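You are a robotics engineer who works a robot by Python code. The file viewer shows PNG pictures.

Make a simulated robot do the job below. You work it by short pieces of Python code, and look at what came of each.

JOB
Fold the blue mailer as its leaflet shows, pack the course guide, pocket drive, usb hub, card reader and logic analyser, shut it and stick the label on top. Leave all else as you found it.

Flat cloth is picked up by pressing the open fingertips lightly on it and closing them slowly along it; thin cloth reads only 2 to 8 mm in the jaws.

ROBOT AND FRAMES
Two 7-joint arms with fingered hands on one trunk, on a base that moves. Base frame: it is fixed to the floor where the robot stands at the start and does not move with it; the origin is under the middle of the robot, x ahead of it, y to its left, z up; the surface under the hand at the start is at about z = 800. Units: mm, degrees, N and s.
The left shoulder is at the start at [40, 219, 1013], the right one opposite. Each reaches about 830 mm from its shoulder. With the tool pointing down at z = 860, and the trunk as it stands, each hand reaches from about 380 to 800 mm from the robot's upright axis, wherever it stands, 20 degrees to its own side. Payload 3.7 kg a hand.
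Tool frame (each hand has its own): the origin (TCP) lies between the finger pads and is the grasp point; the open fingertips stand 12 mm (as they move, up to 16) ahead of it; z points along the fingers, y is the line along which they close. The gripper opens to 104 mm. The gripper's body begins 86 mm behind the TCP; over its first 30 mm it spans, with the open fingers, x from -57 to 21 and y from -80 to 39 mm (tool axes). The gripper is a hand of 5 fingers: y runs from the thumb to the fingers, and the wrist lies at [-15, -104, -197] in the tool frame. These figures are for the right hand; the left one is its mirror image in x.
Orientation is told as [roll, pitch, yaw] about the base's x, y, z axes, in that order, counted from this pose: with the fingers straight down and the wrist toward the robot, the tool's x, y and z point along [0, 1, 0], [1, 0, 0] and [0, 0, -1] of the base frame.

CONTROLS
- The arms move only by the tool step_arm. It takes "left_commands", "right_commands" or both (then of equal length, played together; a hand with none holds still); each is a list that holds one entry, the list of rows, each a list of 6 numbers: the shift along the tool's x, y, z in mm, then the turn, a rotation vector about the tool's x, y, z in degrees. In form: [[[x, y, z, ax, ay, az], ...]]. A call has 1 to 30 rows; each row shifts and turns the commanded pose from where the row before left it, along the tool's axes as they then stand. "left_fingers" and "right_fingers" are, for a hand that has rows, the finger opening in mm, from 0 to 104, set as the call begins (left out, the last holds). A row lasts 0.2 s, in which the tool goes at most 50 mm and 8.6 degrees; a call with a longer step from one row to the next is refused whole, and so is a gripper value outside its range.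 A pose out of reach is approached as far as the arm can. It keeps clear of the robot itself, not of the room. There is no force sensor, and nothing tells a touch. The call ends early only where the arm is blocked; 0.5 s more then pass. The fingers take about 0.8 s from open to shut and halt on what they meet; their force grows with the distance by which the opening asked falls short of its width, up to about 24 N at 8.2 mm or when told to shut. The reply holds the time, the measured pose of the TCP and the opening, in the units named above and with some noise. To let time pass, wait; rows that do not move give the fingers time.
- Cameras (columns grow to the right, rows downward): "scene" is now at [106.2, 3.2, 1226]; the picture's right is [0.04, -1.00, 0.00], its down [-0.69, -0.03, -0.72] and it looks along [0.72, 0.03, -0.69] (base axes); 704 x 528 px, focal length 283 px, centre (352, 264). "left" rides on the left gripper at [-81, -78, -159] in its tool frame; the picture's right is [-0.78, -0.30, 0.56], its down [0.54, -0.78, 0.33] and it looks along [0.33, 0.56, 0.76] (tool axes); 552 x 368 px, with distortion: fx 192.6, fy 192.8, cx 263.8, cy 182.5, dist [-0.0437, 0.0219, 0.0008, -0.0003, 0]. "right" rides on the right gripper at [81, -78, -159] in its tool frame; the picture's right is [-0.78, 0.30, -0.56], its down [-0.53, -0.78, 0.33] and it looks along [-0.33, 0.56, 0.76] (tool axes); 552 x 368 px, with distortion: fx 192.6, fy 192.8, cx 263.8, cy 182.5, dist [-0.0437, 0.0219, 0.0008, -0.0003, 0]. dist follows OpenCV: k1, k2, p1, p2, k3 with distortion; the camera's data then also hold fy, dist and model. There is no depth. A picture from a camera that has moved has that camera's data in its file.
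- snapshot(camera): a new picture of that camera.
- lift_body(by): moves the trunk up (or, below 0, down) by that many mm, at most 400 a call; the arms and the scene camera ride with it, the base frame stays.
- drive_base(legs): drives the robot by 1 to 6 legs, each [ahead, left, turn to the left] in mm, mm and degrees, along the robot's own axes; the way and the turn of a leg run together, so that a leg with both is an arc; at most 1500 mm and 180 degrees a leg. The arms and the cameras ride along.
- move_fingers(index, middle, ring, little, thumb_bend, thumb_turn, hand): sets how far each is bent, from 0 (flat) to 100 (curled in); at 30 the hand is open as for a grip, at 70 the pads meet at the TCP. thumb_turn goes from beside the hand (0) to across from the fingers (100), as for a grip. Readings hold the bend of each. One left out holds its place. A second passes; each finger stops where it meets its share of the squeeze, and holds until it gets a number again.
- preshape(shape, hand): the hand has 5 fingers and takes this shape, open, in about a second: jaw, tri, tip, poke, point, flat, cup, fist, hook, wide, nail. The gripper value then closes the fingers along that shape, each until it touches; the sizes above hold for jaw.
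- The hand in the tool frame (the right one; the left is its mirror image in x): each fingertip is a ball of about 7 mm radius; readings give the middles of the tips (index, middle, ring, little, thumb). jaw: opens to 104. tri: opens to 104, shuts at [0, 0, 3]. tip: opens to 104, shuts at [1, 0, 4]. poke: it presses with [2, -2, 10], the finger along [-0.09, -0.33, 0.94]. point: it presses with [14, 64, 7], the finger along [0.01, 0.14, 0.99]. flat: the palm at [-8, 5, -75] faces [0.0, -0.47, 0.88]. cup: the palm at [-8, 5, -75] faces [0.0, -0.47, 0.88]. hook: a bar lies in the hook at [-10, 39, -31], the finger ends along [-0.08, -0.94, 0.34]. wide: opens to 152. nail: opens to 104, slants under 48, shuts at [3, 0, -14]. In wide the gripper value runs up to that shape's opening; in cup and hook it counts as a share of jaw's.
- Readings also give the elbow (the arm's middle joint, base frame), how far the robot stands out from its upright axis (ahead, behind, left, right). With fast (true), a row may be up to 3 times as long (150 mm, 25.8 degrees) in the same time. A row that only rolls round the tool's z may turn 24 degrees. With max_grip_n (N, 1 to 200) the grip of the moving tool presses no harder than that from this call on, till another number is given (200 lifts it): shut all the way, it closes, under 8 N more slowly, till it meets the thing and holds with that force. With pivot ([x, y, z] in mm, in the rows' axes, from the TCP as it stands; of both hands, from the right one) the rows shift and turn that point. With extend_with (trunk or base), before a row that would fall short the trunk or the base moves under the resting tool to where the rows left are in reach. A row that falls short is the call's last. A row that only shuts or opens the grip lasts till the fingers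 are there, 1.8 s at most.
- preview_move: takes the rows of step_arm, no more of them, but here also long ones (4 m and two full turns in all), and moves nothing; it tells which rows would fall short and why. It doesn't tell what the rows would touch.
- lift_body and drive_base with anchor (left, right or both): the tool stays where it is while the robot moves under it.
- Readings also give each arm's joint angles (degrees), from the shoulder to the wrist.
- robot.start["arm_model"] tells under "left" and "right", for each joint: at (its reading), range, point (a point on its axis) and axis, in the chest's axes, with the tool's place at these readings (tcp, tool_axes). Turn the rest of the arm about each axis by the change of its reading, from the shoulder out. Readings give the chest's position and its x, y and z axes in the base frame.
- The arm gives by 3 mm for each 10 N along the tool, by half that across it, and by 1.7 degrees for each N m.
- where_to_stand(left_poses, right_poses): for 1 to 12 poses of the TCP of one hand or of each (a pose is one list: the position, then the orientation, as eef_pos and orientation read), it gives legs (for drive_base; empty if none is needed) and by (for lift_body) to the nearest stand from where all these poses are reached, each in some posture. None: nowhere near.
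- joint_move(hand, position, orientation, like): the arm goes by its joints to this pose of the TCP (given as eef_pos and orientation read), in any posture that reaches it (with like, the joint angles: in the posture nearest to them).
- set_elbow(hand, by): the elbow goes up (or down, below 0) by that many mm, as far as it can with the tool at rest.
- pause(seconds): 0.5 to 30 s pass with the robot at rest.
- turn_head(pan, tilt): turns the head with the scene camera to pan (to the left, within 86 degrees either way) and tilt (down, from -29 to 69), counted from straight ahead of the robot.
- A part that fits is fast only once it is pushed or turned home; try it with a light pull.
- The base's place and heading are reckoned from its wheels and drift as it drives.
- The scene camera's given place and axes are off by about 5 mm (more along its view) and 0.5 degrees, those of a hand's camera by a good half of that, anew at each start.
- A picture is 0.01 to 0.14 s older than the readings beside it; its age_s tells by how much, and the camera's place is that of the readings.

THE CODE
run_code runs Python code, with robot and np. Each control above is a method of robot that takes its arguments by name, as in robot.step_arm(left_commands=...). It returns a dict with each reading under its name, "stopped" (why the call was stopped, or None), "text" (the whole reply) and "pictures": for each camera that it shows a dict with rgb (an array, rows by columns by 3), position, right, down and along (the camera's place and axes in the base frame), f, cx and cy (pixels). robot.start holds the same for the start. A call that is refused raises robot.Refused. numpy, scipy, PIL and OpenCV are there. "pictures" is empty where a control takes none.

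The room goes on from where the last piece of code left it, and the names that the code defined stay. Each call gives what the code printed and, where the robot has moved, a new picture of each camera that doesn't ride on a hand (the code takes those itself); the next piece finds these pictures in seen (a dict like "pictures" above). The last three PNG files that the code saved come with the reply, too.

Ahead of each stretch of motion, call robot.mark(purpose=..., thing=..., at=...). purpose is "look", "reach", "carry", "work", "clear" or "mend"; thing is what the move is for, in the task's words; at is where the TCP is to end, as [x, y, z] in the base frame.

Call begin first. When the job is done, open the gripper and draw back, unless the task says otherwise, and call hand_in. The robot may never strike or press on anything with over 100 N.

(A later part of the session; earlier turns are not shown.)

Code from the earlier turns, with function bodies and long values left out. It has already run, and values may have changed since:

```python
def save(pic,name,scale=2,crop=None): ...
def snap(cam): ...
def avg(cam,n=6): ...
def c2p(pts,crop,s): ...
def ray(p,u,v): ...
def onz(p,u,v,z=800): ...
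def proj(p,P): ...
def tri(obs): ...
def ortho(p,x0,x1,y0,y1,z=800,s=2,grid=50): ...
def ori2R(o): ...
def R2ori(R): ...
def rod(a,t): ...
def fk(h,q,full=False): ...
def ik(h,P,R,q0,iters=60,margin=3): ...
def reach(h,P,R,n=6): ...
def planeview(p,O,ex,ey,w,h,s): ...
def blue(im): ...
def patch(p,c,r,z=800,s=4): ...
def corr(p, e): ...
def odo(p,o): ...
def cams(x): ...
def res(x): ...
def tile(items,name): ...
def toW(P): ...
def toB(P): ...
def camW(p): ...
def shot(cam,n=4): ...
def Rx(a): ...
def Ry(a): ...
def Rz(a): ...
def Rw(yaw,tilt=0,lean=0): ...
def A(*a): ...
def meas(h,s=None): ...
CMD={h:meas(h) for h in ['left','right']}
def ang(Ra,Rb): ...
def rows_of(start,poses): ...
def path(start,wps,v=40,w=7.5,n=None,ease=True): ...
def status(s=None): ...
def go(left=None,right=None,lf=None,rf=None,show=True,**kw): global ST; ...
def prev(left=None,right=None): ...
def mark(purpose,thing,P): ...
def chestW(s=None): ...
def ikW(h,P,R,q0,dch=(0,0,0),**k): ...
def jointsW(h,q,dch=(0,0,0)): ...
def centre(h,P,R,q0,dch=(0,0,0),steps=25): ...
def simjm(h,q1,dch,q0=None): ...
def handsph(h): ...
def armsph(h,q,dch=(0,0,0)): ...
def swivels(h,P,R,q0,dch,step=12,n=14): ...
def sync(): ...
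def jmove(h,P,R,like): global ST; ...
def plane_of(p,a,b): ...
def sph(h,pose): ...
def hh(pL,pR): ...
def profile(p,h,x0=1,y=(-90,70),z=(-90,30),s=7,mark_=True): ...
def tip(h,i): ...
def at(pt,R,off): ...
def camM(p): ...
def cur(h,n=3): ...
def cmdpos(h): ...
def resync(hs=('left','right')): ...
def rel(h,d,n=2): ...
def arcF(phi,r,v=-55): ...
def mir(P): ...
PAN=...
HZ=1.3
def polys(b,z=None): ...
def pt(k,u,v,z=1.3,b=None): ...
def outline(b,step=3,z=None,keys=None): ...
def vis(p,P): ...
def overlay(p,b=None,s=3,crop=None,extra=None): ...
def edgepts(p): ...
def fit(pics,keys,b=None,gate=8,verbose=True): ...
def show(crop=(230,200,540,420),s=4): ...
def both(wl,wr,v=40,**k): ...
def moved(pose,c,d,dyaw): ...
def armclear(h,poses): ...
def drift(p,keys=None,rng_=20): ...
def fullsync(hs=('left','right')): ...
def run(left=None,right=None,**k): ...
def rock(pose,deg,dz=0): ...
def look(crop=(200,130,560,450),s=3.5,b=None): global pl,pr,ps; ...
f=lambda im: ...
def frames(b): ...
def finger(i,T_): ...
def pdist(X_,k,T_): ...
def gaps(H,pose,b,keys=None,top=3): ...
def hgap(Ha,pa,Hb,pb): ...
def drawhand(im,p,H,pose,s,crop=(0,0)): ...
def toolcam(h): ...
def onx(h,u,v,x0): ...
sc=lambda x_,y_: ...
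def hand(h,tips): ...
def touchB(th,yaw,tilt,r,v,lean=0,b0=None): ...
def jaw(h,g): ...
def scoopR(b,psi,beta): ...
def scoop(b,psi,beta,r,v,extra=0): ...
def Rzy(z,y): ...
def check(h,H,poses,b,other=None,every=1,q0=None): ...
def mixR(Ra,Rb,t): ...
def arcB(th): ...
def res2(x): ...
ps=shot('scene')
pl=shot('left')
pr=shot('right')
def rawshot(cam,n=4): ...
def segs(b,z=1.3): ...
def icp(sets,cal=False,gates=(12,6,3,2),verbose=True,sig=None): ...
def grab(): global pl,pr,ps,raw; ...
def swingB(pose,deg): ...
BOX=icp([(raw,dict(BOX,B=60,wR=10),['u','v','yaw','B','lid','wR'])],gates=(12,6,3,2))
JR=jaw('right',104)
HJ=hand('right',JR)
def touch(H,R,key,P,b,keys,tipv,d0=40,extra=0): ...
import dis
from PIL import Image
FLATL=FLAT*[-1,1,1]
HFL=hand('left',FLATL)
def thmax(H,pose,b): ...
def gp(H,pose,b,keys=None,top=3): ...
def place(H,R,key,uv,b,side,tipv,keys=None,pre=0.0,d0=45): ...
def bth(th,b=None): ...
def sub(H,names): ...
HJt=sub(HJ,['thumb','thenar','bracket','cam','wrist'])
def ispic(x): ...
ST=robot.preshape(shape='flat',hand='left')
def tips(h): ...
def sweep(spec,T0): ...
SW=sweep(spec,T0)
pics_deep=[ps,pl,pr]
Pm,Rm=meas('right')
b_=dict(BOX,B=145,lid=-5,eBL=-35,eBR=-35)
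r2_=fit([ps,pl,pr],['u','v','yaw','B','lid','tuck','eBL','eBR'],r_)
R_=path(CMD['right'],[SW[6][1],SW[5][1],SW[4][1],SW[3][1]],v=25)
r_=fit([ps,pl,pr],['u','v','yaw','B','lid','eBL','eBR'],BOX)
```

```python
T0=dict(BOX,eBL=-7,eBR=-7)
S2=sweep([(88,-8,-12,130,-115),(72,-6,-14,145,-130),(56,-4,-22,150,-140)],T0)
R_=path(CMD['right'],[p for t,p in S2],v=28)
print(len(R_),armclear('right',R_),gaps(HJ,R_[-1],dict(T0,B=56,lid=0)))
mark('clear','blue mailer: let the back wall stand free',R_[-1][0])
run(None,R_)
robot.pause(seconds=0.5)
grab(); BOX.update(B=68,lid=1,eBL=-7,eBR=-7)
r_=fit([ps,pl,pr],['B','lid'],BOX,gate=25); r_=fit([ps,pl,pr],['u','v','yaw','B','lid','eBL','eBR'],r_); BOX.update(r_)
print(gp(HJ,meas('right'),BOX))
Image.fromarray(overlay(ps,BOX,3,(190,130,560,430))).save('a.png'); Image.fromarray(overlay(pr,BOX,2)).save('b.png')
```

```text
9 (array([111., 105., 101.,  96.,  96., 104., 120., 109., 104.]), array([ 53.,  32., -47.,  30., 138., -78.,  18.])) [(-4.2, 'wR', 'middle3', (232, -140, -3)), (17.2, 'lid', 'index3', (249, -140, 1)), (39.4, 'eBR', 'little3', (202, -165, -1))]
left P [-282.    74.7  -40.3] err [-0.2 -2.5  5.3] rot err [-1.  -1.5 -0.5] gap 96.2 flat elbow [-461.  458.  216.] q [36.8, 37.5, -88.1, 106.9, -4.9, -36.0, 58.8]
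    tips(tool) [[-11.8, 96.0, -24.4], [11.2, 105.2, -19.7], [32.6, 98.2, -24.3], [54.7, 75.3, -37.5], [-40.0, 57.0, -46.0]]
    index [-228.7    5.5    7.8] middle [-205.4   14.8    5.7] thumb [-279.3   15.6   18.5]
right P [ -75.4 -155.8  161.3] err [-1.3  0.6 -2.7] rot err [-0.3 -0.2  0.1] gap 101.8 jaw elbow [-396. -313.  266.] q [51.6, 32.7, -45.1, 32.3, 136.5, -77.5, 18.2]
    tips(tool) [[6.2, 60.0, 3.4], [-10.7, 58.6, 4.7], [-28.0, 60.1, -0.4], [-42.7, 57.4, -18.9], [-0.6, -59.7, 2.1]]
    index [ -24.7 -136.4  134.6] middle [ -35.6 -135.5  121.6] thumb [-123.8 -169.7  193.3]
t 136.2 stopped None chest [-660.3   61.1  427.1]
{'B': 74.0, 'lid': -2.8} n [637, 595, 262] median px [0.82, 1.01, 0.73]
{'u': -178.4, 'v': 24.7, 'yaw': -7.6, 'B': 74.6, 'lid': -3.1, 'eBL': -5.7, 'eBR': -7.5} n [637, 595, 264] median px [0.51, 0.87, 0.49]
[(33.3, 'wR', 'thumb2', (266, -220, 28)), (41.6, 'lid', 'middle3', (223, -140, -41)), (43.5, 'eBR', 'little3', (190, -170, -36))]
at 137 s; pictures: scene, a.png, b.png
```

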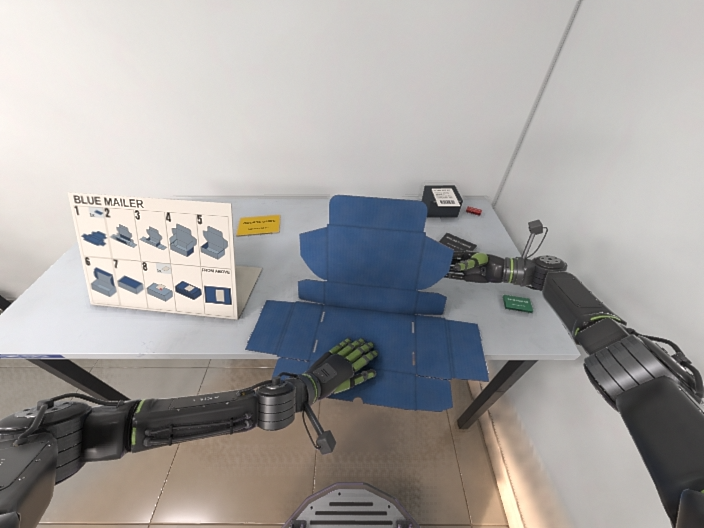

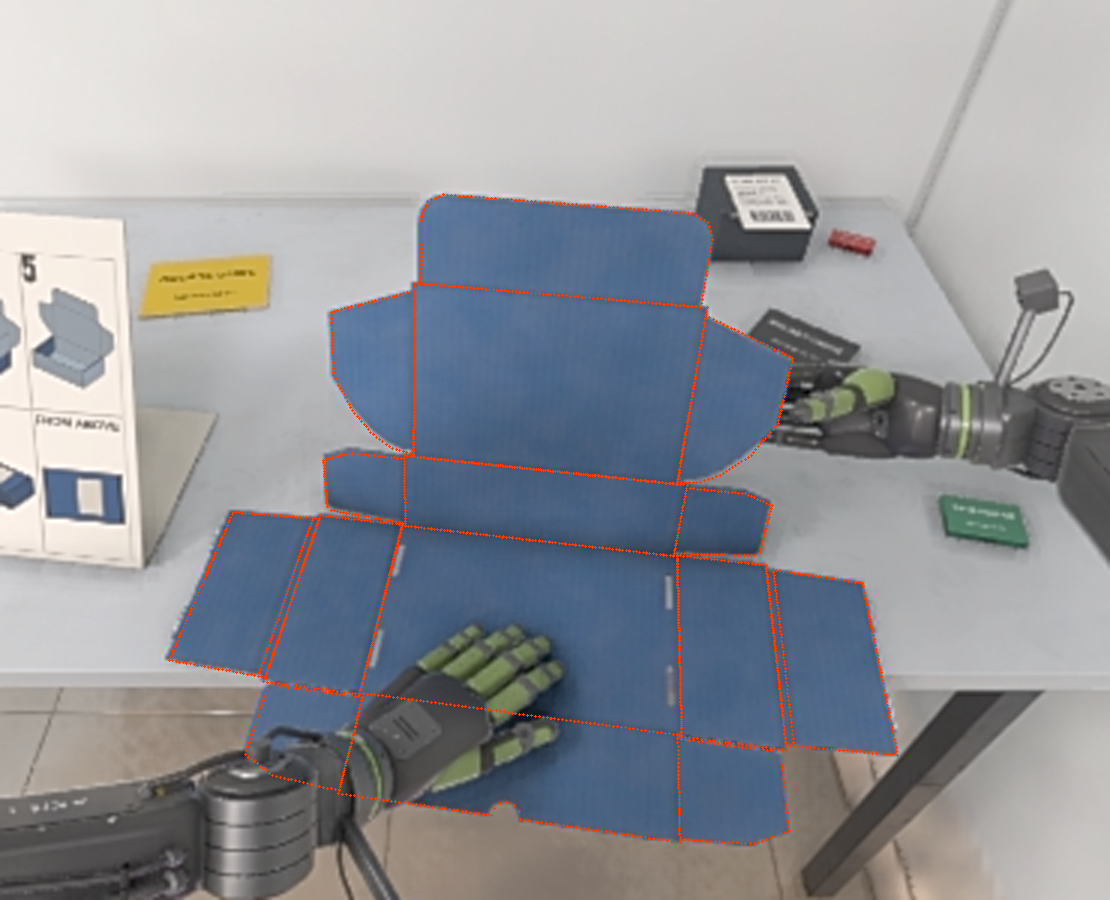

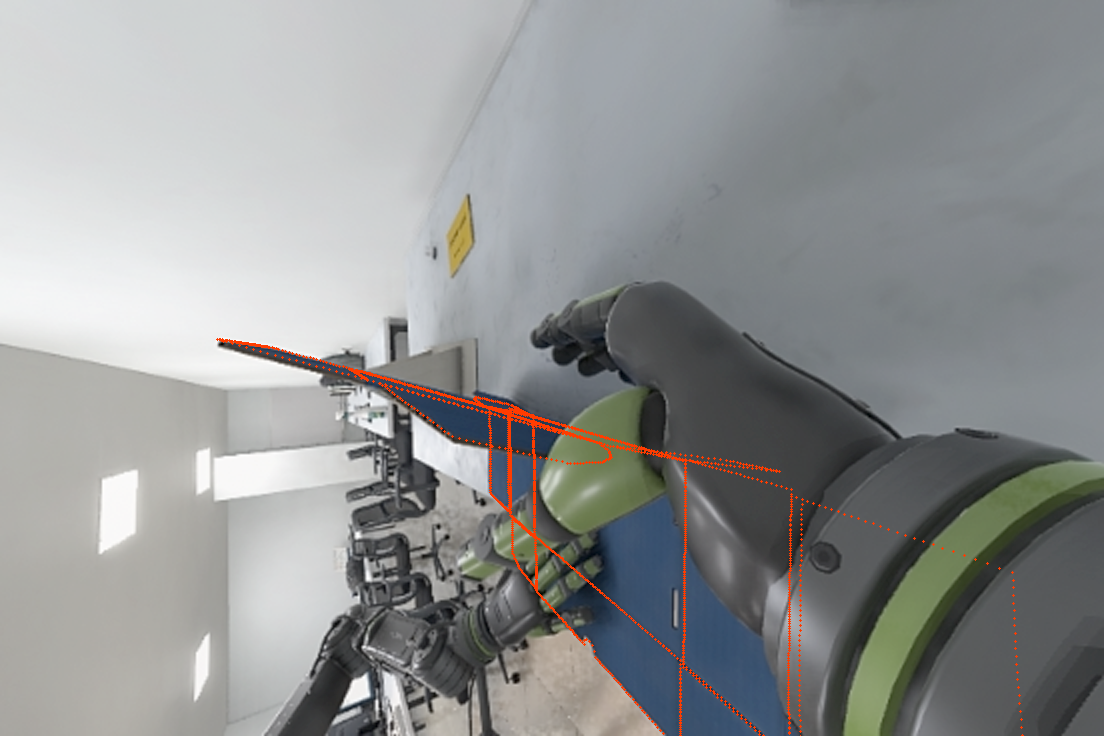

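```python
fr_=frames(BOX); print(type(fr_['B']), fr_['B'], HZ)
print(pt('B',160,0,0,dict(BOX,u=0,v=0,yaw=0,B=90)),pt('base',0,0,0,dict(BOX,u=0,v=0,yaw=0)))
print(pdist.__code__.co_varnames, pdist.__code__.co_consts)
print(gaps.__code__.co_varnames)
print(armsph('right',np.array(ST['right_joint angles'])).round() if not isinstance(armsph('right',np.array(ST['right_joint angles'])),tuple) else 'tuple')
print(np.round(jointsW('right',np.array(ST['right_joint angles']))))
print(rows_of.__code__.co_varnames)
```

```text
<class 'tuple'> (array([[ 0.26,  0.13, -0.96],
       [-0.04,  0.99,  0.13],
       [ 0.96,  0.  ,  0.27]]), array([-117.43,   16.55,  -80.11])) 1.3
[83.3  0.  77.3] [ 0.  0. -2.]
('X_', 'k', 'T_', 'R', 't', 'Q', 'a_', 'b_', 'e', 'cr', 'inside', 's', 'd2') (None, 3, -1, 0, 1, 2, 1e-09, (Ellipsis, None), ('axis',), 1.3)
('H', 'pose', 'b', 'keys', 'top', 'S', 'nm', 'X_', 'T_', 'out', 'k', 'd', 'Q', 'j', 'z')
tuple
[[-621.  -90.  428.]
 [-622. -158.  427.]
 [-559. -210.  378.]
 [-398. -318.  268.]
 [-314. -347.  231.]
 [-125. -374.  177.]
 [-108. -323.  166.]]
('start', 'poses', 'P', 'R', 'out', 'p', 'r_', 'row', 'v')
at 137 s; pictures: none, as the robot has not moved
```

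```python
from scipy.optimize import least_squares as lsq_
CL={'F':245,'B':245,'lid':228,'tuck':218,'oL':166,'oR':166,'sL':158,'sR':158,'iL':158,'iR':158,'eFL':72,'eFR':72,'eBL':72,'eBR':72,'wL':151,'wR':151}
def outline(k,step=12):
    P=np.array(PAN[k][3],float); out=[]
    for a,b in zip(P,np.roll(P,-1,0)):
        n=max(1,int(np.linalg.norm(b-a)/step)); out+= [a+(b-a)*i/n for i in range(n)]
    return np.c_[np.array(out),np.full(len(out),1.3)]
OUT={k:outline(k) for k in PAN}
def hw(H,pose): return pose[0]+H[0][:,:3]@pose[1].T
def simfold(seq,b,keys,rest,panels=None,pairs=(),sub_=3,log=None):
    "seq: list of steps, each a list of (H,pose). frictionless, quasi-static"
    b=dict(b); rest=dict(rest); panels=panels or keys; out=[]
    sk=np.sqrt([1.43*CL[k] for k in keys])
    def res(x,X,rad):
        bb=dict(b,**dict(zip(keys,np.degrees(x)))); T_=frames(bb)
        r=[sk*(x-np.radians([rest[k] for k in keys]))]
        for k in panels:
            d=pdist(X,k,T_)[0]-rad; r.append(np.minimum(d,0)*3.0)
        for a_,c_,msk in pairs:
            Xa=OUT[a_][msk]@T_[a_][0].T+T_[a_][1]; d=pdist(Xa,c_,T_)[0]-1.0; r.append(np.minimum(d,0)*3.0)
        return np.concatenate(r)
    prevX=None; prevr=None
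    for st in seq:
        X1=np.vstack([hw(H,p) for H,p in st]); rad=np.concatenate([H[0][:,3] for H,p in st])
        n=1 if prevX is None or prevX.shape!=X1.shape else max(1,int(np.abs(X1-prevX).max()/sub_))
        for i in range(1,n+1):
            X=X1 if n==1 else prevX+(X1-prevX)*i/n
            x0=np.radians([b[k] for k in keys]); T_=frames(b)
            near=np.zeros(len(X),bool)
            for k in panels: near|=pdist(X,k,T_)[0]-rad<25
            if not near.any(): near[0]=True
            s=lsq_(res,x0,args=(X[near],rad[near]),bounds=(x0-0.09,x0+0.09),max_nfev=12,diff_step=None)
            b.update(zip(keys,np.degrees(s.x)))
            for k in keys:
                if b[k]>16: rest[k]=max(rest[k],0.58*(b[k]-16))
        prevX=X1; out.append(dict(b))
        if log: print({k:round(b[k]) for k in keys},[g[:3] for g in gaps(st[0][0],st[0][1],b,top=log)])
    return out,rest
print(pdist(np.array([[0,0,30.]]),'base',frames(dict(BOX,u=0,v=0))))
def bp(u,v,z,b=None):
    "box coords with z in W"
    p=pt('base',u,v,0,b or BOX); p[2]=z; return p
def Rb(yaw,tilt=0,lean=0,b=None): return Rw(yaw+(b or BOX)['yaw'],tilt,lean)
# right hold
RHo=Rb(84,0)
HoR=at(bp(27,-55,8.5),RHo,JR[1])
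print(gaps(HJ,HoR,dict(BOX,F=145,eFR=-20),top=5))
print(ikW('right',*HoR,np.array(ST['right_joint angles'])))
# left sweep
RS=Rb(-33,13)
def Fpose(F,r,v,R): return place(HFL,R,'F',(-82-r,v),dict(BOX,F=F),-1,FLATL[1],keys=['F'])
FS=[]
for F_,r_ in [(0,58),(30,56),(60,56),(90,58),(115,60),(138,62)]:
    p_=Fpose(F_,r_,-25,RS); FS.append(p_)
    print(F_,p_[0].round(),gaps(HFL,p_,dict(BOX,F=F_),top=3),hgap(HFL,p_,HJ,HoR),ikW('left',*p_,np.array(ST['left_joint angles']))[0].round())
```

```text
(array([29.4]), array([[ 0.,  0., 32.]]))
[(0.7, 'base', 'middle3', (27, -55, 11)), (2.1, 'oR', 'thumb3', (4, -172, 12)), (3.3, 'table', 'middle3'), (17.9, 'F', 'index2', (-183, -56, 17)), (20.6, 'eFR', 'thumb2', (-180, -160, 21))]
(array([ 48.25,  41.74, -66.57,  83.63,  88.54, -53.43, -49.85]), np.float64(0.00509818229000668))
0 [-403.   76.  -81.] [(-0.2, 'F', 'ring1', (-168, 18, -4)), (55.6, 'base', 'ring3', (-136, 1, -34)), (65.8, 'eFL', 'palm', (-209, 60, 6))] (145, 'middle3', 'index3') [ 16.  38. -86. 112. -27. -45.  66.]
30 [-403.   76.  -35.] [(-0.2, 'F', 'ring2', (-159, 10, -9)), (46.2, 'base', 'ring3', (-136, 1, 12)), (72.3, 'eFL', 'little1', (-193, 48, -12))] (138, 'middle3', 'index2') [ 20.  40. -88. 122. -22. -52.  63.]
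60 [-383.   73.   -4.] [(-0.0, 'F', 'ring3', (-135, 1, -7)), (45.5, 'base', 'ring3', (-116, 1, 43)), (71.9, 'table', 'ring3')] (117, 'middle3', 'index2') [ 26.  40. -88. 126. -15. -56.  61.]
90 [-358.   70.   11.] [(-0.4, 'F', 'ring3', (-139, 1, -7)), (49.5, 'base', 'ring3', (-90, 1, 59)), (64.2, 'table', 'ring3')] (92, 'middle3', 'index1') [ 31.  40. -88. 126.  -9. -56.  60.]
115 [-331.   66.   13.] [(-0.2, 'F', 'ring3', (-143, 1, -7)), (50.6, 'base', 'ring3', (-64, 1, 60)), (54.9, 'table', 'ring3')] (67, 'middle3', 'index1') [ 35.  39. -88. 123.  -5. -54.  60.]
138 [-307.   63.    3.] [(-0.3, 'F', 'ring3', (-147, 1, -7)), (41.0, 'base', 'ring3', (-39, 1, 51)), (43.6, 'table', 'ring3')] (45, 'middle3', 'index2') [ 38.  37. -88. 118.  -2. -51.  59.]
at 137 s; pictures: none, as the robot has not moved
```

```python
RS=Rb(-25,12)
def Fpose(F,r,v,R): return place(HFL,R,'F',(-82-r,v),dict(BOX,F=F),-1,FLATL[1],keys=['F'])
FS=[Fpose(F_,r_,-25,RS) for F_,r_ in [(0,61),(30,59),(60,58),(90,59),(115,61),(136,62)]]
print([ (p_[0]+p_[1]@FLATL[1]).round() for p_ in FS])
l1=at(bp(-60,-15,20),Rb(-36,12),FLATL[1]); l2=at(bp(-150,-22,22),Rb(-29,12),FLATL[1]); l3=at(bp(-182,-25,0),RS,FLATL[1])
zt=(FS[0][0]+FS[0][1]@FLATL[1])[2]-5
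l4=at(bp(-172,-25,zt+2),RS,FLATL[1]); l5=at(bp(-143,-25,zt),RS,FLATL[1])
RHo=Rb(84,0.7); HoR=at(bp(27,-55,7.8),RHo,JR[1])
Rc_=CMD['right'][1]
r1=(A(-100,-222,160),mixR(Rc_,RHo,0.15)); r2=(A(-168,-215,130),mixR(Rc_,RHo,0.5)); r3=(HoR[0]+[-3,-25,45],mixR(Rc_,RHo,0.9)); r4=(HoR[0]+[0,0,8],RHo); r5=(HoR[0]+[0,0,-6],RHo,8)
R_=path(CMD['right'],[r1,r2,r3,r4,r5],v=40,w=8.2)
L_=path(CMD['left'],[l1,l2,l3,l4,l5],n=len(R_))
print(len(R_),armclear('right',R_),armclear('left',L_))
for a_,c_ in zip(L_,R_): print(gaps(HFL,a_,BOX,top=1),gaps(HJ,c_,BOX,top=1),hgap(HFL,a_,HJ,c_)[0])
```

```text
[array([-323.,   19.,  -29.]), array([-321.,   19.,   16.]), array([-299.,   16.,   45.]), array([-272.,   12.,   58.]), array([-246.,    9.,   58.]), array([-225.,    6.,   49.])]
19 (array([ 84.,  51.,  38.,  39.,  42.,  48.,  55.,  65.,  76.,  94., 105., 104., 105., 108., 113., 123., 128., 131., 131.]), array([ 42.,  39., -58.,  83.,  85., -57., -52.])) (array([270., 279., 288., 298., 306., 314., 323., 332., 341., 349., 356., 366., 375., 378., 378., 376., 372., 365., 359.]), array([ 16.,  34., -90., 113., -31., -57.,  73.]))
[(-3.7, 'base', 'ring3', (-23, 13, 6))] [(39.0, 'wR', 'ring3', (210, -157, -46))] 247
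[(4.5, 'base', 'ring3', (-34, 12, 14))] [(40.5, 'wR', 'middle3', (227, -186, -48))] 272
[(10.4, 'base', 'ring3', (-46, 12, 20))] [(36.8, 'wR', 'index3', (243, -197, -42))] 284
[(12.0, 'base', 'ring3', (-58, 11, 22))] [(24.8, 'wR', 'index3', (239, -197, -29))] 285
[(12.5, 'base', 'ring3', (-71, 10, 22))] [(12.9, 'wR', 'index3', (233, -198, -14))] 282
[(13.0, 'F', 'ring3', (-84, 9, 23))] [(7.6, 'wR', 'index3', (226, -198, 1))] 279
[(13.3, 'F', 'ring3', (-98, 9, 23))] [(13.4, 'wR', 'index2', (229, -206, 5))] 276
[(13.5, 'F', 'ring3', (-111, 7, 23))] [(17.5, 'wR', 'index2', (222, -203, 17))] 271
[(13.7, 'F', 'ring3', (-125, 6, 24))] [(16.2, 'wR', 'middle2', (213, -202, 7))] 268
[(13.8, 'F', 'ring3', (-137, 5, 24))] [(9.5, 'wR', 'middle1', (227, -201, 9))] 261
[(13.7, 'F', 'ring3', (-150, 4, 23))] [(6.5, 'wR', 'ring1', (213, -192, 8))] 250
[(10.8, 'F', 'middle3', (-166, -24, 19))] [(3.1, 'wR', 'little2', (191, -174, 8))] 240
[(12.6, 'F', 'middle3', (-178, -25, 11))] [(6.4, 'wR', 'little1', (201, -163, 19))] 231
[(14.5, 'F', 'middle3', (-182, -25, 1))] [(17.2, 'wR', 'palm', (215, -173, 34))] 218
[(17.2, 'F', 'middle3', (-179, -25, -14))] [(23.7, 'B', 'little3', (147, -95, 33))] 204
[(21.1, 'F', 'ring2', (-185, 5, -15))] [(21.3, 'oR', 'thumb3', (0, -179, 32))] 186
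[(16.8, 'F', 'ring2', (-177, 5, -18))] [(4.4, 'oR', 'thumb3', (4, -172, 15))] 170
[(8.2, 'F', 'ring2', (-170, 8, -13))] [(-4.6, 'oR', 'thumb3', (4, -172, 6))] 154
[(2.9, 'F', 'ring2', (-169, 10, -8))] [(-6.1, 'oR', 'thumb3', (4, -172, 4))] 146
at 137 s; pictures: none, as the robot has not moved
```

```python
r1=(A(-105,-228,158),mixR(Rc_,RHo,0.15)); r2=(A(-192,-215,128),mixR(Rc_,RHo,0.48)); r3=(HoR[0]+[-8,-25,45],mixR(Rc_,RHo,0.9))
R_=path(CMD['right'],[r1,r2,r3,r4,r5],v=40,w=8.2)
L_=path(CMD['left'],[l1,l2,l3,l4,l5],n=len(R_))
print([gaps(HJ,c_,BOX,top=1)[0][0] for c_ in R_],armclear('right',R_)[0].min())
assert min(gaps(HJ,c_,BOX,top=1)[0][0] for c_ in R_[:-3])>8
mark('reach','blue mailer: hold the base and get under the front wall',r5[0])
run(L_,R_)
print(tips('right'))
grab(); r_=fit([ps,pl,pr],['u','v','yaw','B','F'],BOX); BOX.update(r_)
Image.fromarray(overlay(ps,BOX,3,(190,180,560,480))).save('a.png'); Image.fromarray(overlay(pl,BOX,2)).save('b.png')
```

```text
[39.0, 40.7, 37.3, 23.8, 16.6, 26.2, 34.0, 35.3, 28.8, 22.1, 15.8, 10.6, 13.4, 22.4, 28.5, 21.4, 4.4, -4.6, -6.1] 32.0
Traceback (most recent call last):
  File "code99", line 7, in <module>
    run(L_,R_)
    ~~~^^^^^^^
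  File "code54", line 13, in run
    if not o['text'].startswith('every row'): raise RuntimeError(o['text'])
                                              ^^^^^^^^^^^^^^^^^^^^^^^^^^^^^
RuntimeError: right hand would fall short: row 2, 3 (row 2: joint 4 at its end (1 is at the shoulder); short by 20.0 mm and 4.0 degrees; another posture of the arm reaches the last pose; with extend_with the robot looks for a place from which the rows are in reach)
left fingertips at the last pose, as now bent (base frame): [[8.0, 4.0, 767.0], [28.0, 20.0, 764.0], [30.0, 44.0, 767.0], [18.0, 74.0, 775.0], [-42.0, -2.0, 781.0]]
right fingertips at the last pose, as now bent (base frame): [[183.0, -11.0, 802.0], [200.0, -13.0, 801.0], [217.0, -14.0, 805.0], [231.0, -19.0, 825.0], [175.0, -130.0, 802.0]]
at 137 s; pictures: scene
```

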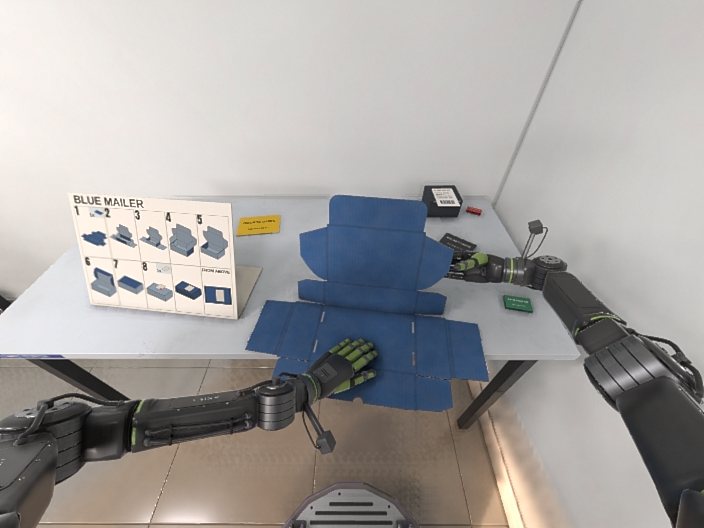

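```python
WR={'right':A(-15,-104,-197),'left':A(15,-104,-197)}
SH={'right':A(-622,-158,427),'left':A(-620,281,427)}
def wdist(h,p): return round(float(np.linalg.norm(p[0]+p[1]@WR[h]-SH[h])))
r1=(A(-108,-232,168),Rz(-12)@mixR(Rc_,RHo,0.12)); r2=(A(-195,-218,130),Rz(-8)@mixR(Rc_,RHo,0.48)); r3=(HoR[0]+[-8,-25,45],mixR(Rc_,RHo,0.9))
R_=path(CMD['right'],[r1,r2,r3,r4,r5],v=40,w=8.2)
L_=path(CMD['left'],[l1,l2,l3,l4,l5],n=len(R_))
print(wdist('right',CMD['right']),[wdist('right',p_) for p_ in R_])
print([gaps(HJ,c_,BOX,top=1)[0][0] for c_ in R_],armclear('right',R_)[0].min())
assert min(gaps(HJ,c_,BOX,top=1)[0][0] for c_ in R_[:-3])>7
mark('reach','blue mailer: hold the base and get under the front wall',r5[0])
run(L_,R_)
print(tips('right'))
grab(); r_=fit([ps,pl,pr],['u','v','yaw','B','F'],BOX); BOX.update(r_)
Image.fromarray(overlay(ps,BOX,3,(190,180,560,480))).save('a.png'); Image.fromarray(overlay(pl,BOX,2)).save('b.png')
```

```text
599 [595, 589, 577, 572, 564, 555, 547, 540, 537, 533, 526, 518, 508, 499, 490, 483, 480, 481, 485, 485]
[38.1, 44.7, 45.2, 35.1, 29.9, 32.6, 41.4, 44.2, 41.1, 33.9, 25.6, 18.9, 13.3, 15.3, 23.5, 28.5, 21.7, 4.5, -4.6, -6.1] 33.0
left P [-416.5   64.8  -76.9] err [-2.9 -0.   1.6] rot err [-0.1  0.3 -0.1] gap 96.2 flat elbow [-548.  441.  164.] q [15.5, 33.7, -89.7, 113.6, -30.8, -56.9, 72.7]
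    tips(tool) [[-11.8, 96.0, -24.4], [10.6, 106.2, -20.4], [32.6, 98.2, -24.3], [54.7, 75.3, -37.5], [-40.0, 57.0, -46.0]]
    index [-348.     6.8  -33.3] middle [-326.8   19.8  -35.2] thumb [-399.1    6.2  -20.1]
right P [-181.7  -84.9   12.4] err [1.9 3.3 7.3] rot err [ 1.1 -1.2  0.2] gap 97.2 jaw elbow [-443. -348.  249.] q [42.6, 40.2, -58.2, 83.4, 85.7, -55.8, -52.6]
    tips(tool) [[6.2, 60.0, 3.4], [-10.7, 58.6, 4.7], [-28.0, 60.1, -0.4], [-42.7, 57.4, -18.9], [-0.3, -59.3, 0.7]]
    index [-173.7  -25.    11. ] middle [-157.5  -30.3    9.9] thumb [-195.1 -142.6    9.6]
t 141.8 stopped None chest [-662.    62.9  427.4]
[[-173.7  -25.    11. ]
 [-157.5  -30.3    9.9]
 [-140.5  -33.    15.3]
 [-127.2  -39.6   34. ]
 [-195.1 -142.6    9.6]]
Traceback (most recent call last):
  File "code100", line 13, in <module>
    grab(); r_=fit([ps,pl,pr],['u','v','yaw','B','F'],BOX); BOX.update(r_)
               ~~~^^^^^^^^^^^^^^^^^^^^^^^^^^^^^^^^^^^^^^^^
  File "code32", line 68, in fit
    E=[e[d<g*1.5] for e,d in zip(E,dist(xv))]
                                   ~~~~^^^^
  File "code32", line 62, in dist
    bb={**b,**dict(zip(keys,xv))}; O=outline(bb,.7,1.5); out=[]
                                     ~~~~~~~^^^^^^^^^^^
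TypeError: outline() takes from 1 to 2 positional arguments but 3 were given
at 142 s; pictures: scene
```

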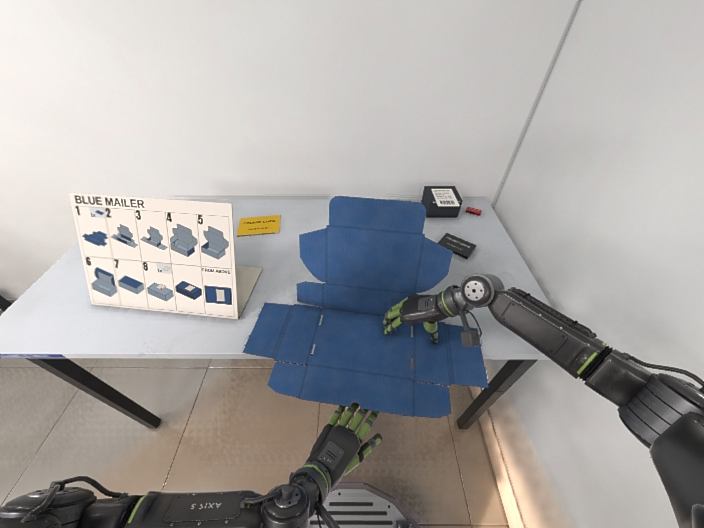

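```python
import types, builtins
mine={'OUT','CL','hw','sub','place','gp','bp','Rb','WR','SH','tips','sweep','bth','thmax','ispic','ring','zt','spec','key','pose','th','psi','beta','names','fd','tl','outline','wdist','RH','LH','RL','WL','T0','RS','FS','ims','S2','Lm','Pm','Rm','ql','qr','l1','r1','r2','r3','l2','l3'}
def gl(c):
    s={i.argval for i in dis.get_instructions(c) if i.opname=='LOAD_GLOBAL'}
    for k in c.co_consts:
        if isinstance(k,types.CodeType): s|=gl(k)
    return s
for k_,v_ in list(globals().items()):
    if isinstance(v_,types.FunctionType) and v_.__code__.co_filename.startswith('code') and int(v_.__code__.co_filename[4:])<74:
        u_=gl(v_.__code__)&mine
        if u_: print(k_,v_.__code__.co_filename,u_)
for i_ in dis.get_instructions(overlay):
    if i_.opname in('LOAD_GLOBAL','LOAD_CONST','CALL','LOAD_FAST'): print(i_.argval,end=' ')
```

```text
res code11 {'names'}
overlay code32 {'outline'}
fit code32 {'outline'}
crop 0 0 p rgb 1 p rgb 0 cv2 p rgb crop 1 crop 3 crop 0 crop 2 None cv2 ('fx', 'fy', 'interpolation') 255 im 255.0 0.75 np 1 outline b BOX 3 1.5 3 (255, 60, 0) extra (0, 255, 255) P np P 1 vis 2 proj 2 crop None 2 0.5 s 0.5 0 x_ im 1 0 y_ im 0 cv2 im int round x_ 1 1 int round y_ 1 1 1 col -1 5 im
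at 142 s; pictures: none, as the robot has not moved
```

```python
_OC={}
def edgeloc(k,step):
    if (k,step) not in _OC:
        P=np.array(PAN[k][3],float); out=[]
        for a,b in zip(P,np.roll(P,-1,0)):
            n=max(1,int(np.linalg.norm(b-a)/step)); out+= [a+(b-a)*i/n for i in range(n)]
        _OC[(k,step)]=np.array(out)
    return _OC[(k,step)]
def outline(b,z=1.3,step=2.0):
    T_=frames(b); o=[]
    for k in PAN:
        E=edgeloc(k,step); o.append(np.c_[E,np.full(len(E),min(z,1.5))]@T_[k][0].T+T_[k][1])
    return np.vstack(o)
grab(); r_=fit([ps,pl,pr],['u','v','yaw','B','F'],BOX); BOX.update(r_)
Image.fromarray(overlay(ps,BOX,3,(190,180,560,480))).save('a.png'); Image.fromarray(overlay(pl,BOX,2)).save('b.png')
print(gaps(HFL,meas('left'),BOX))
```

```text
{'u': -187.7, 'v': 29.8, 'yaw': -8.0, 'B': 72.8, 'F': 4.4} n [588, 429, 659] median px [0.46, 0.7, 0.68]
[(2.6, 'F', 'ring1', (-168, 8, -8)), (53.8, 'base', 'ring3', (-135, -4, -31)), (76.2, 'eFR', 'index3', (-153, -47, -36))]
at 142 s; pictures: a.png, b.png
```

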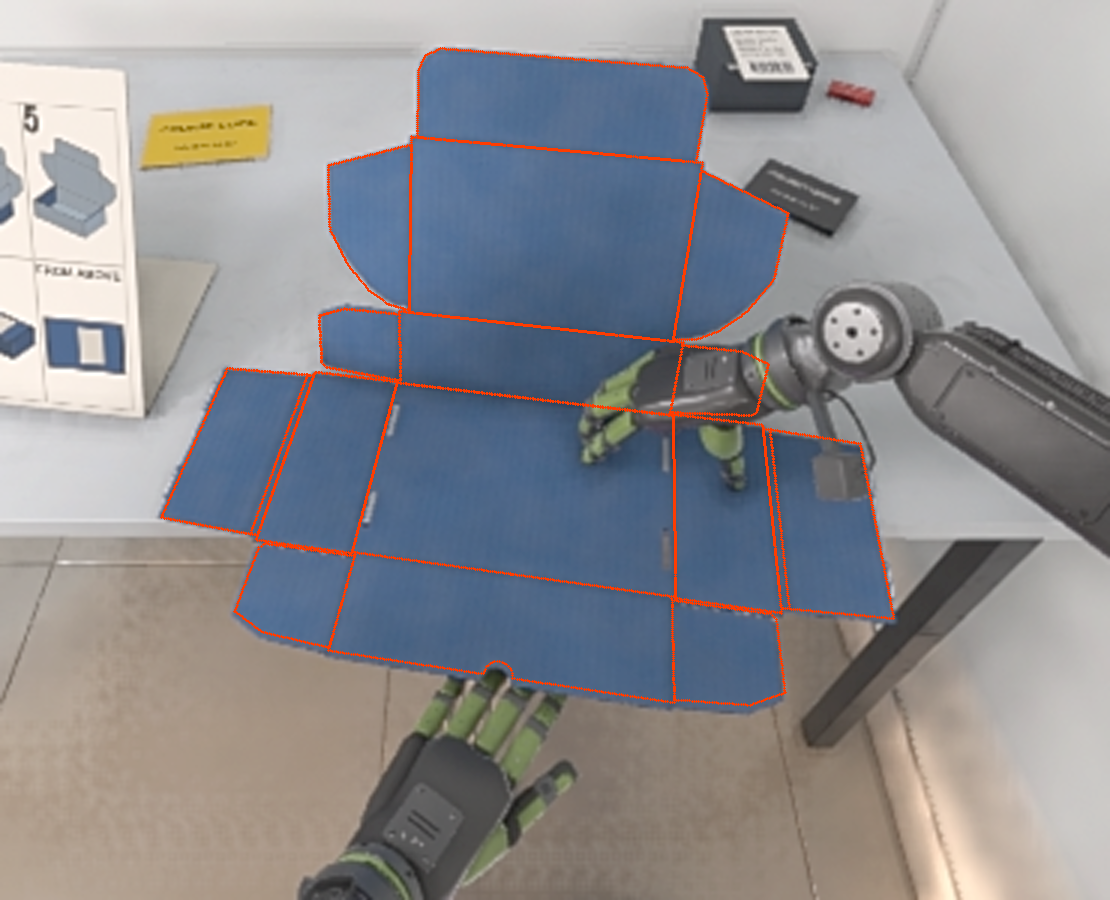

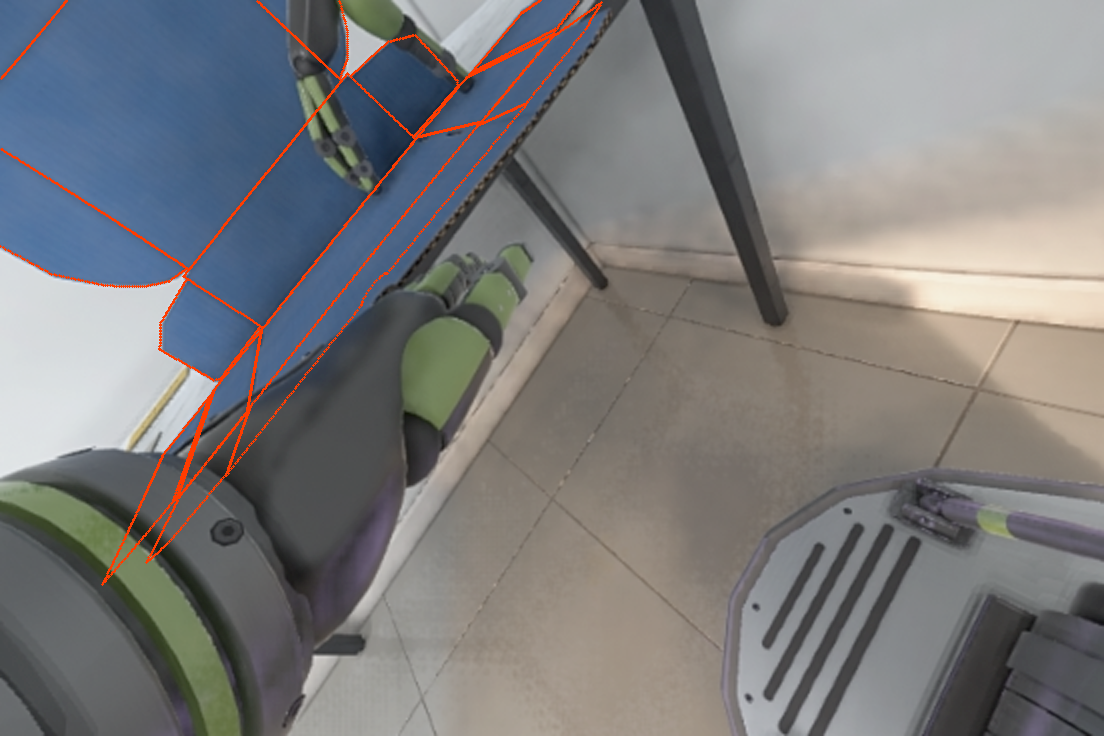

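```python
BOX['F']=0
FS=[Fpose(F_,r_,-25,RS) for F_,r_ in [(15,60),(35,59),(60,58),(90,59),(115,61),(137,62)]]
L_=path(CMD['left'],FS[:-1]+[(FS[-1][0],FS[-1][1],12)],v=22)
o_,rs_=simfold([[(HFL,p_)] for p_ in [meas('left')]+L_],BOX,['F'],{'F':0})
print([round(x['F']) for x in o_], hgap(HFL,L_[-1],HJ,meas('right')), gp(HJ,meas('right'),o_[-1],['F','eFR']))
mark('work','blue mailer: fold the front wall up',FS[-1][0])
run(L_,None)
grab(); BOX['F']=137; r_=fit([ps,pl,pr],['u','v','yaw','F','eFL','eFR'],BOX); BOX.update(r_)
Image.fromarray(overlay(ps,BOX,3,(190,180,560,480))).save('a.png'); Image.fromarray(overlay(pl,BOX,2)).save('b.png'); Image.fromarray(overlay(pr,BOX,2)).save('c.png')
```

```text
[1, 6, 15, 30, 45, 65, 86, 107, 121, 132, 136] (55, 'middle3', 'index2') [(31.6, 'eFR', 'thumb2', (-186, -166, 31)), (35.2, 'F', 'index1', (-198, -65, 26))]
left P [-326.5   56.2    5.3] err [-2.7 -0.7  1.4] rot err [-0.3 -0.1 -0.6] gap 96.2 flat elbow [-479.  437.  191.] q [29.9, 33.0, -83.2, 120.5, -7.9, -62.0, 61.1]
    tips(tool) [[-11.8, 96.0, -24.4], [10.2, 111.4, -26.1], [32.2, 96.7, -24.3], [54.7, 75.3, -37.5], [-40.0, 57.0, -46.0]]
    index [-258.6   -2.1   49.5] middle [-234.3    8.3   54.3] thumb [-309.8   -2.3   62.4]
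right P [-177.7  -86.3   11.3] err [5.8 1.9 6.2] rot err [ 0.6 -1.4 -0.3] gap 94.0 jaw elbow [-440. -346.  248.] q [43.0, 40.0, -58.4, 83.2, 85.0, -55.7, -51.9]
    tips(tool) [[6.2, 60.0, 3.4], [-10.7, 62.2, 3.0], [-28.0, 60.1, -0.4], [-42.7, 57.4, -18.9], [-0.8, -60.4, 1.2]]
    index [-169.2  -26.5    9.4] middle [-152.3  -28.4   10.3] thumb [-191.5 -145.     8.4]
t 144.9 stopped None chest [-660.    62.6  426.1]
{'u': -168.2, 'v': 29.1, 'yaw': -14.0, 'F': 122.0, 'eFL': 0.0, 'eFR': 0.6} n [588, 387, 604] median px [0.99, 0.43, 0.76]
at 150 s; pictures: scene, a.png, b.png, c.png
```

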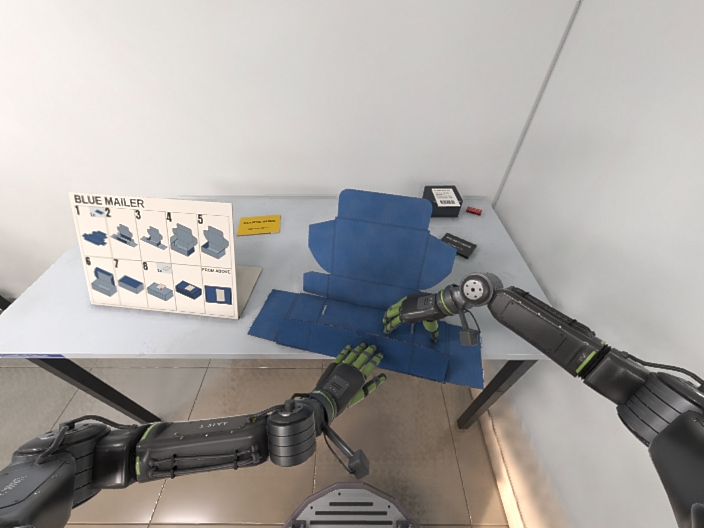

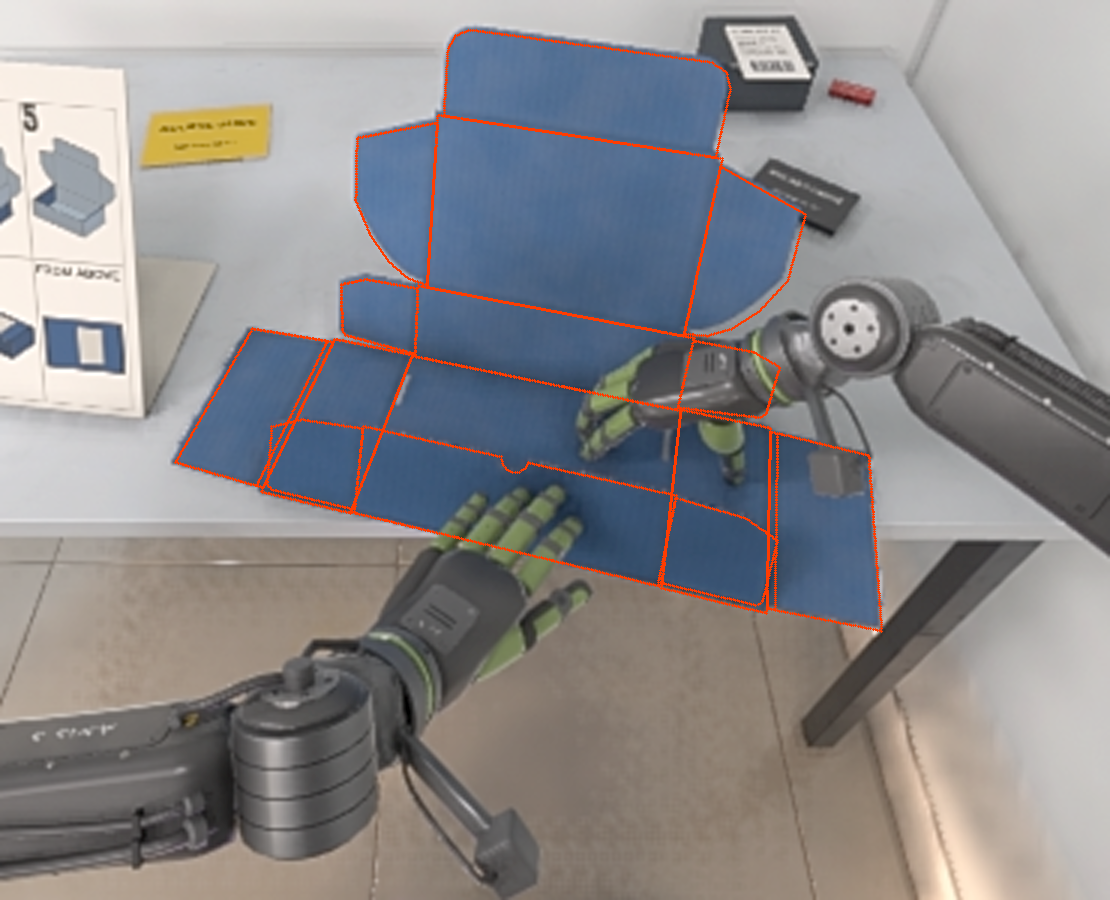

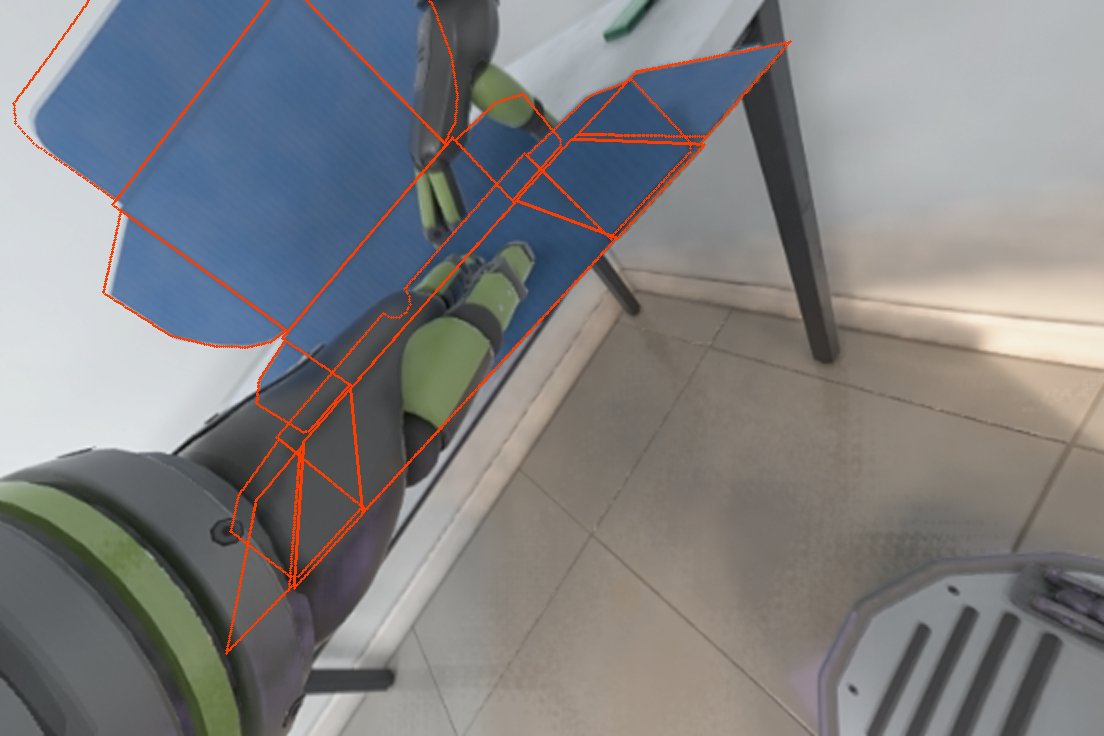

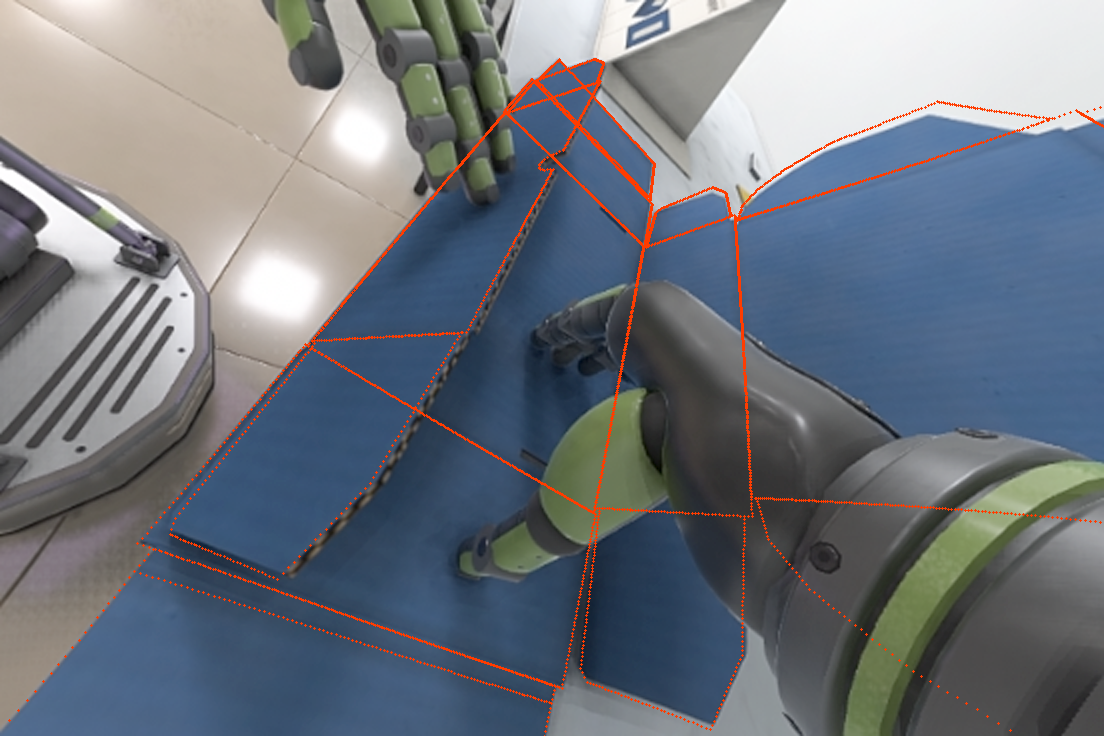

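```python
r_=fit([ps,pl,pr],['u','v','yaw','F','B','lid'],dict(BOX,B=76)); BOX.update(r_)
print(gp(HFL,meas('left'),BOX,['F']))
Tb=frames(BOX)['base']
def tobox(P,b=None):
    R,t=frames(b or BOX)['base']; return (np.array(P)-t)@R+[0,0,-2]
print(tobox(tips('left')).round())
vv_=tobox(tips('left'))[1,1]
FS=[Fpose(F_,r_,vv_,RS) for F_,r_ in [(134,57),(146,54)]]
print([tobox(p_[0]+p_[1]@FLATL[1]).round() for p_ in FS])
L_=path(CMD['left'],FS,v=9)
mark('work','blue mailer: fold the front wall over so that it keeps upright',FS[-1][0])
run(L_,None)
grab(); BOX['F']=143; r_=fit([ps,pl,pr],['u','v','yaw','F','eFL','eFR'],dict(BOX,eFL=-10,eFR=-10)); BOX.update(r_)
Image.fromarray(overlay(pr,BOX,2)).save('c.png')
```

```text
{'u': -168.1, 'v': 30.5, 'yaw': -13.9, 'F': 121.9, 'B': 71.1, 'lid': -3.8} n [616, 544, 789] median px [0.63, 0.61, 0.61]
[(1.0, 'F', 'middle3', (-136, -37, -8))]
[[ -80.  -53.   50.]
 [ -59.  -38.   54.]
 [ -65.  -12.   49.]
 [ -80.   17.   58.]
 [-130.  -66.   62.]]
[array([-49., -38.,  46.]), array([-42., -38.,  37.])]
left P [-311.4   50.4   -5.6] err [-3.2  0.2  2.2] rot err [-0.9 -0.9 -0.3] gap 96.2 flat elbow [-478.  427.  183.] q [29.8, 31.4, -82.5, 116.2, -8.9, -58.9, 61.7]
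    tips(tool) [[-11.8, 96.0, -24.4], [11.5, 106.6, -20.2], [32.2, 96.7, -24.3], [55.0, 75.6, -35.8], [-40.0, 57.0, -46.0]]
    index [-243.9   -7.1   40.1] middle [-221.7    6.3   38.3] thumb [-295.2   -7.4   52.4]
right P [-177.8  -85.5   12.4] err [5.7 2.6 7.3] rot err [ 0.6 -1.3 -0.3] gap 92.6 jaw elbow [-440. -346.  248.] q [43.0, 40.1, -58.3, 83.2, 85.2, -55.7, -51.9]
    tips(tool) [[6.2, 60.0, 3.4], [-12.4, 57.5, 4.1], [-28.0, 60.1, -0.4], [-42.7, 57.4, -18.9], [0.2, -57.7, 1.9]]
    index [-169.3  -25.8   10.6] middle [-151.8  -32.7   10.1] thumb [-191.9 -141.4    8.9]
t 151.6 stopped None chest [-662.    62.6  425.8]
{'u': -166.0, 'v': 29.3, 'yaw': -14.4, 'F': 133.4, 'eFL': -4.9, 'eFR': -6.5} n [620, 567, 746] median px [0.73, 1.17, 0.67]
at 157 s; pictures: scene, c.png
```

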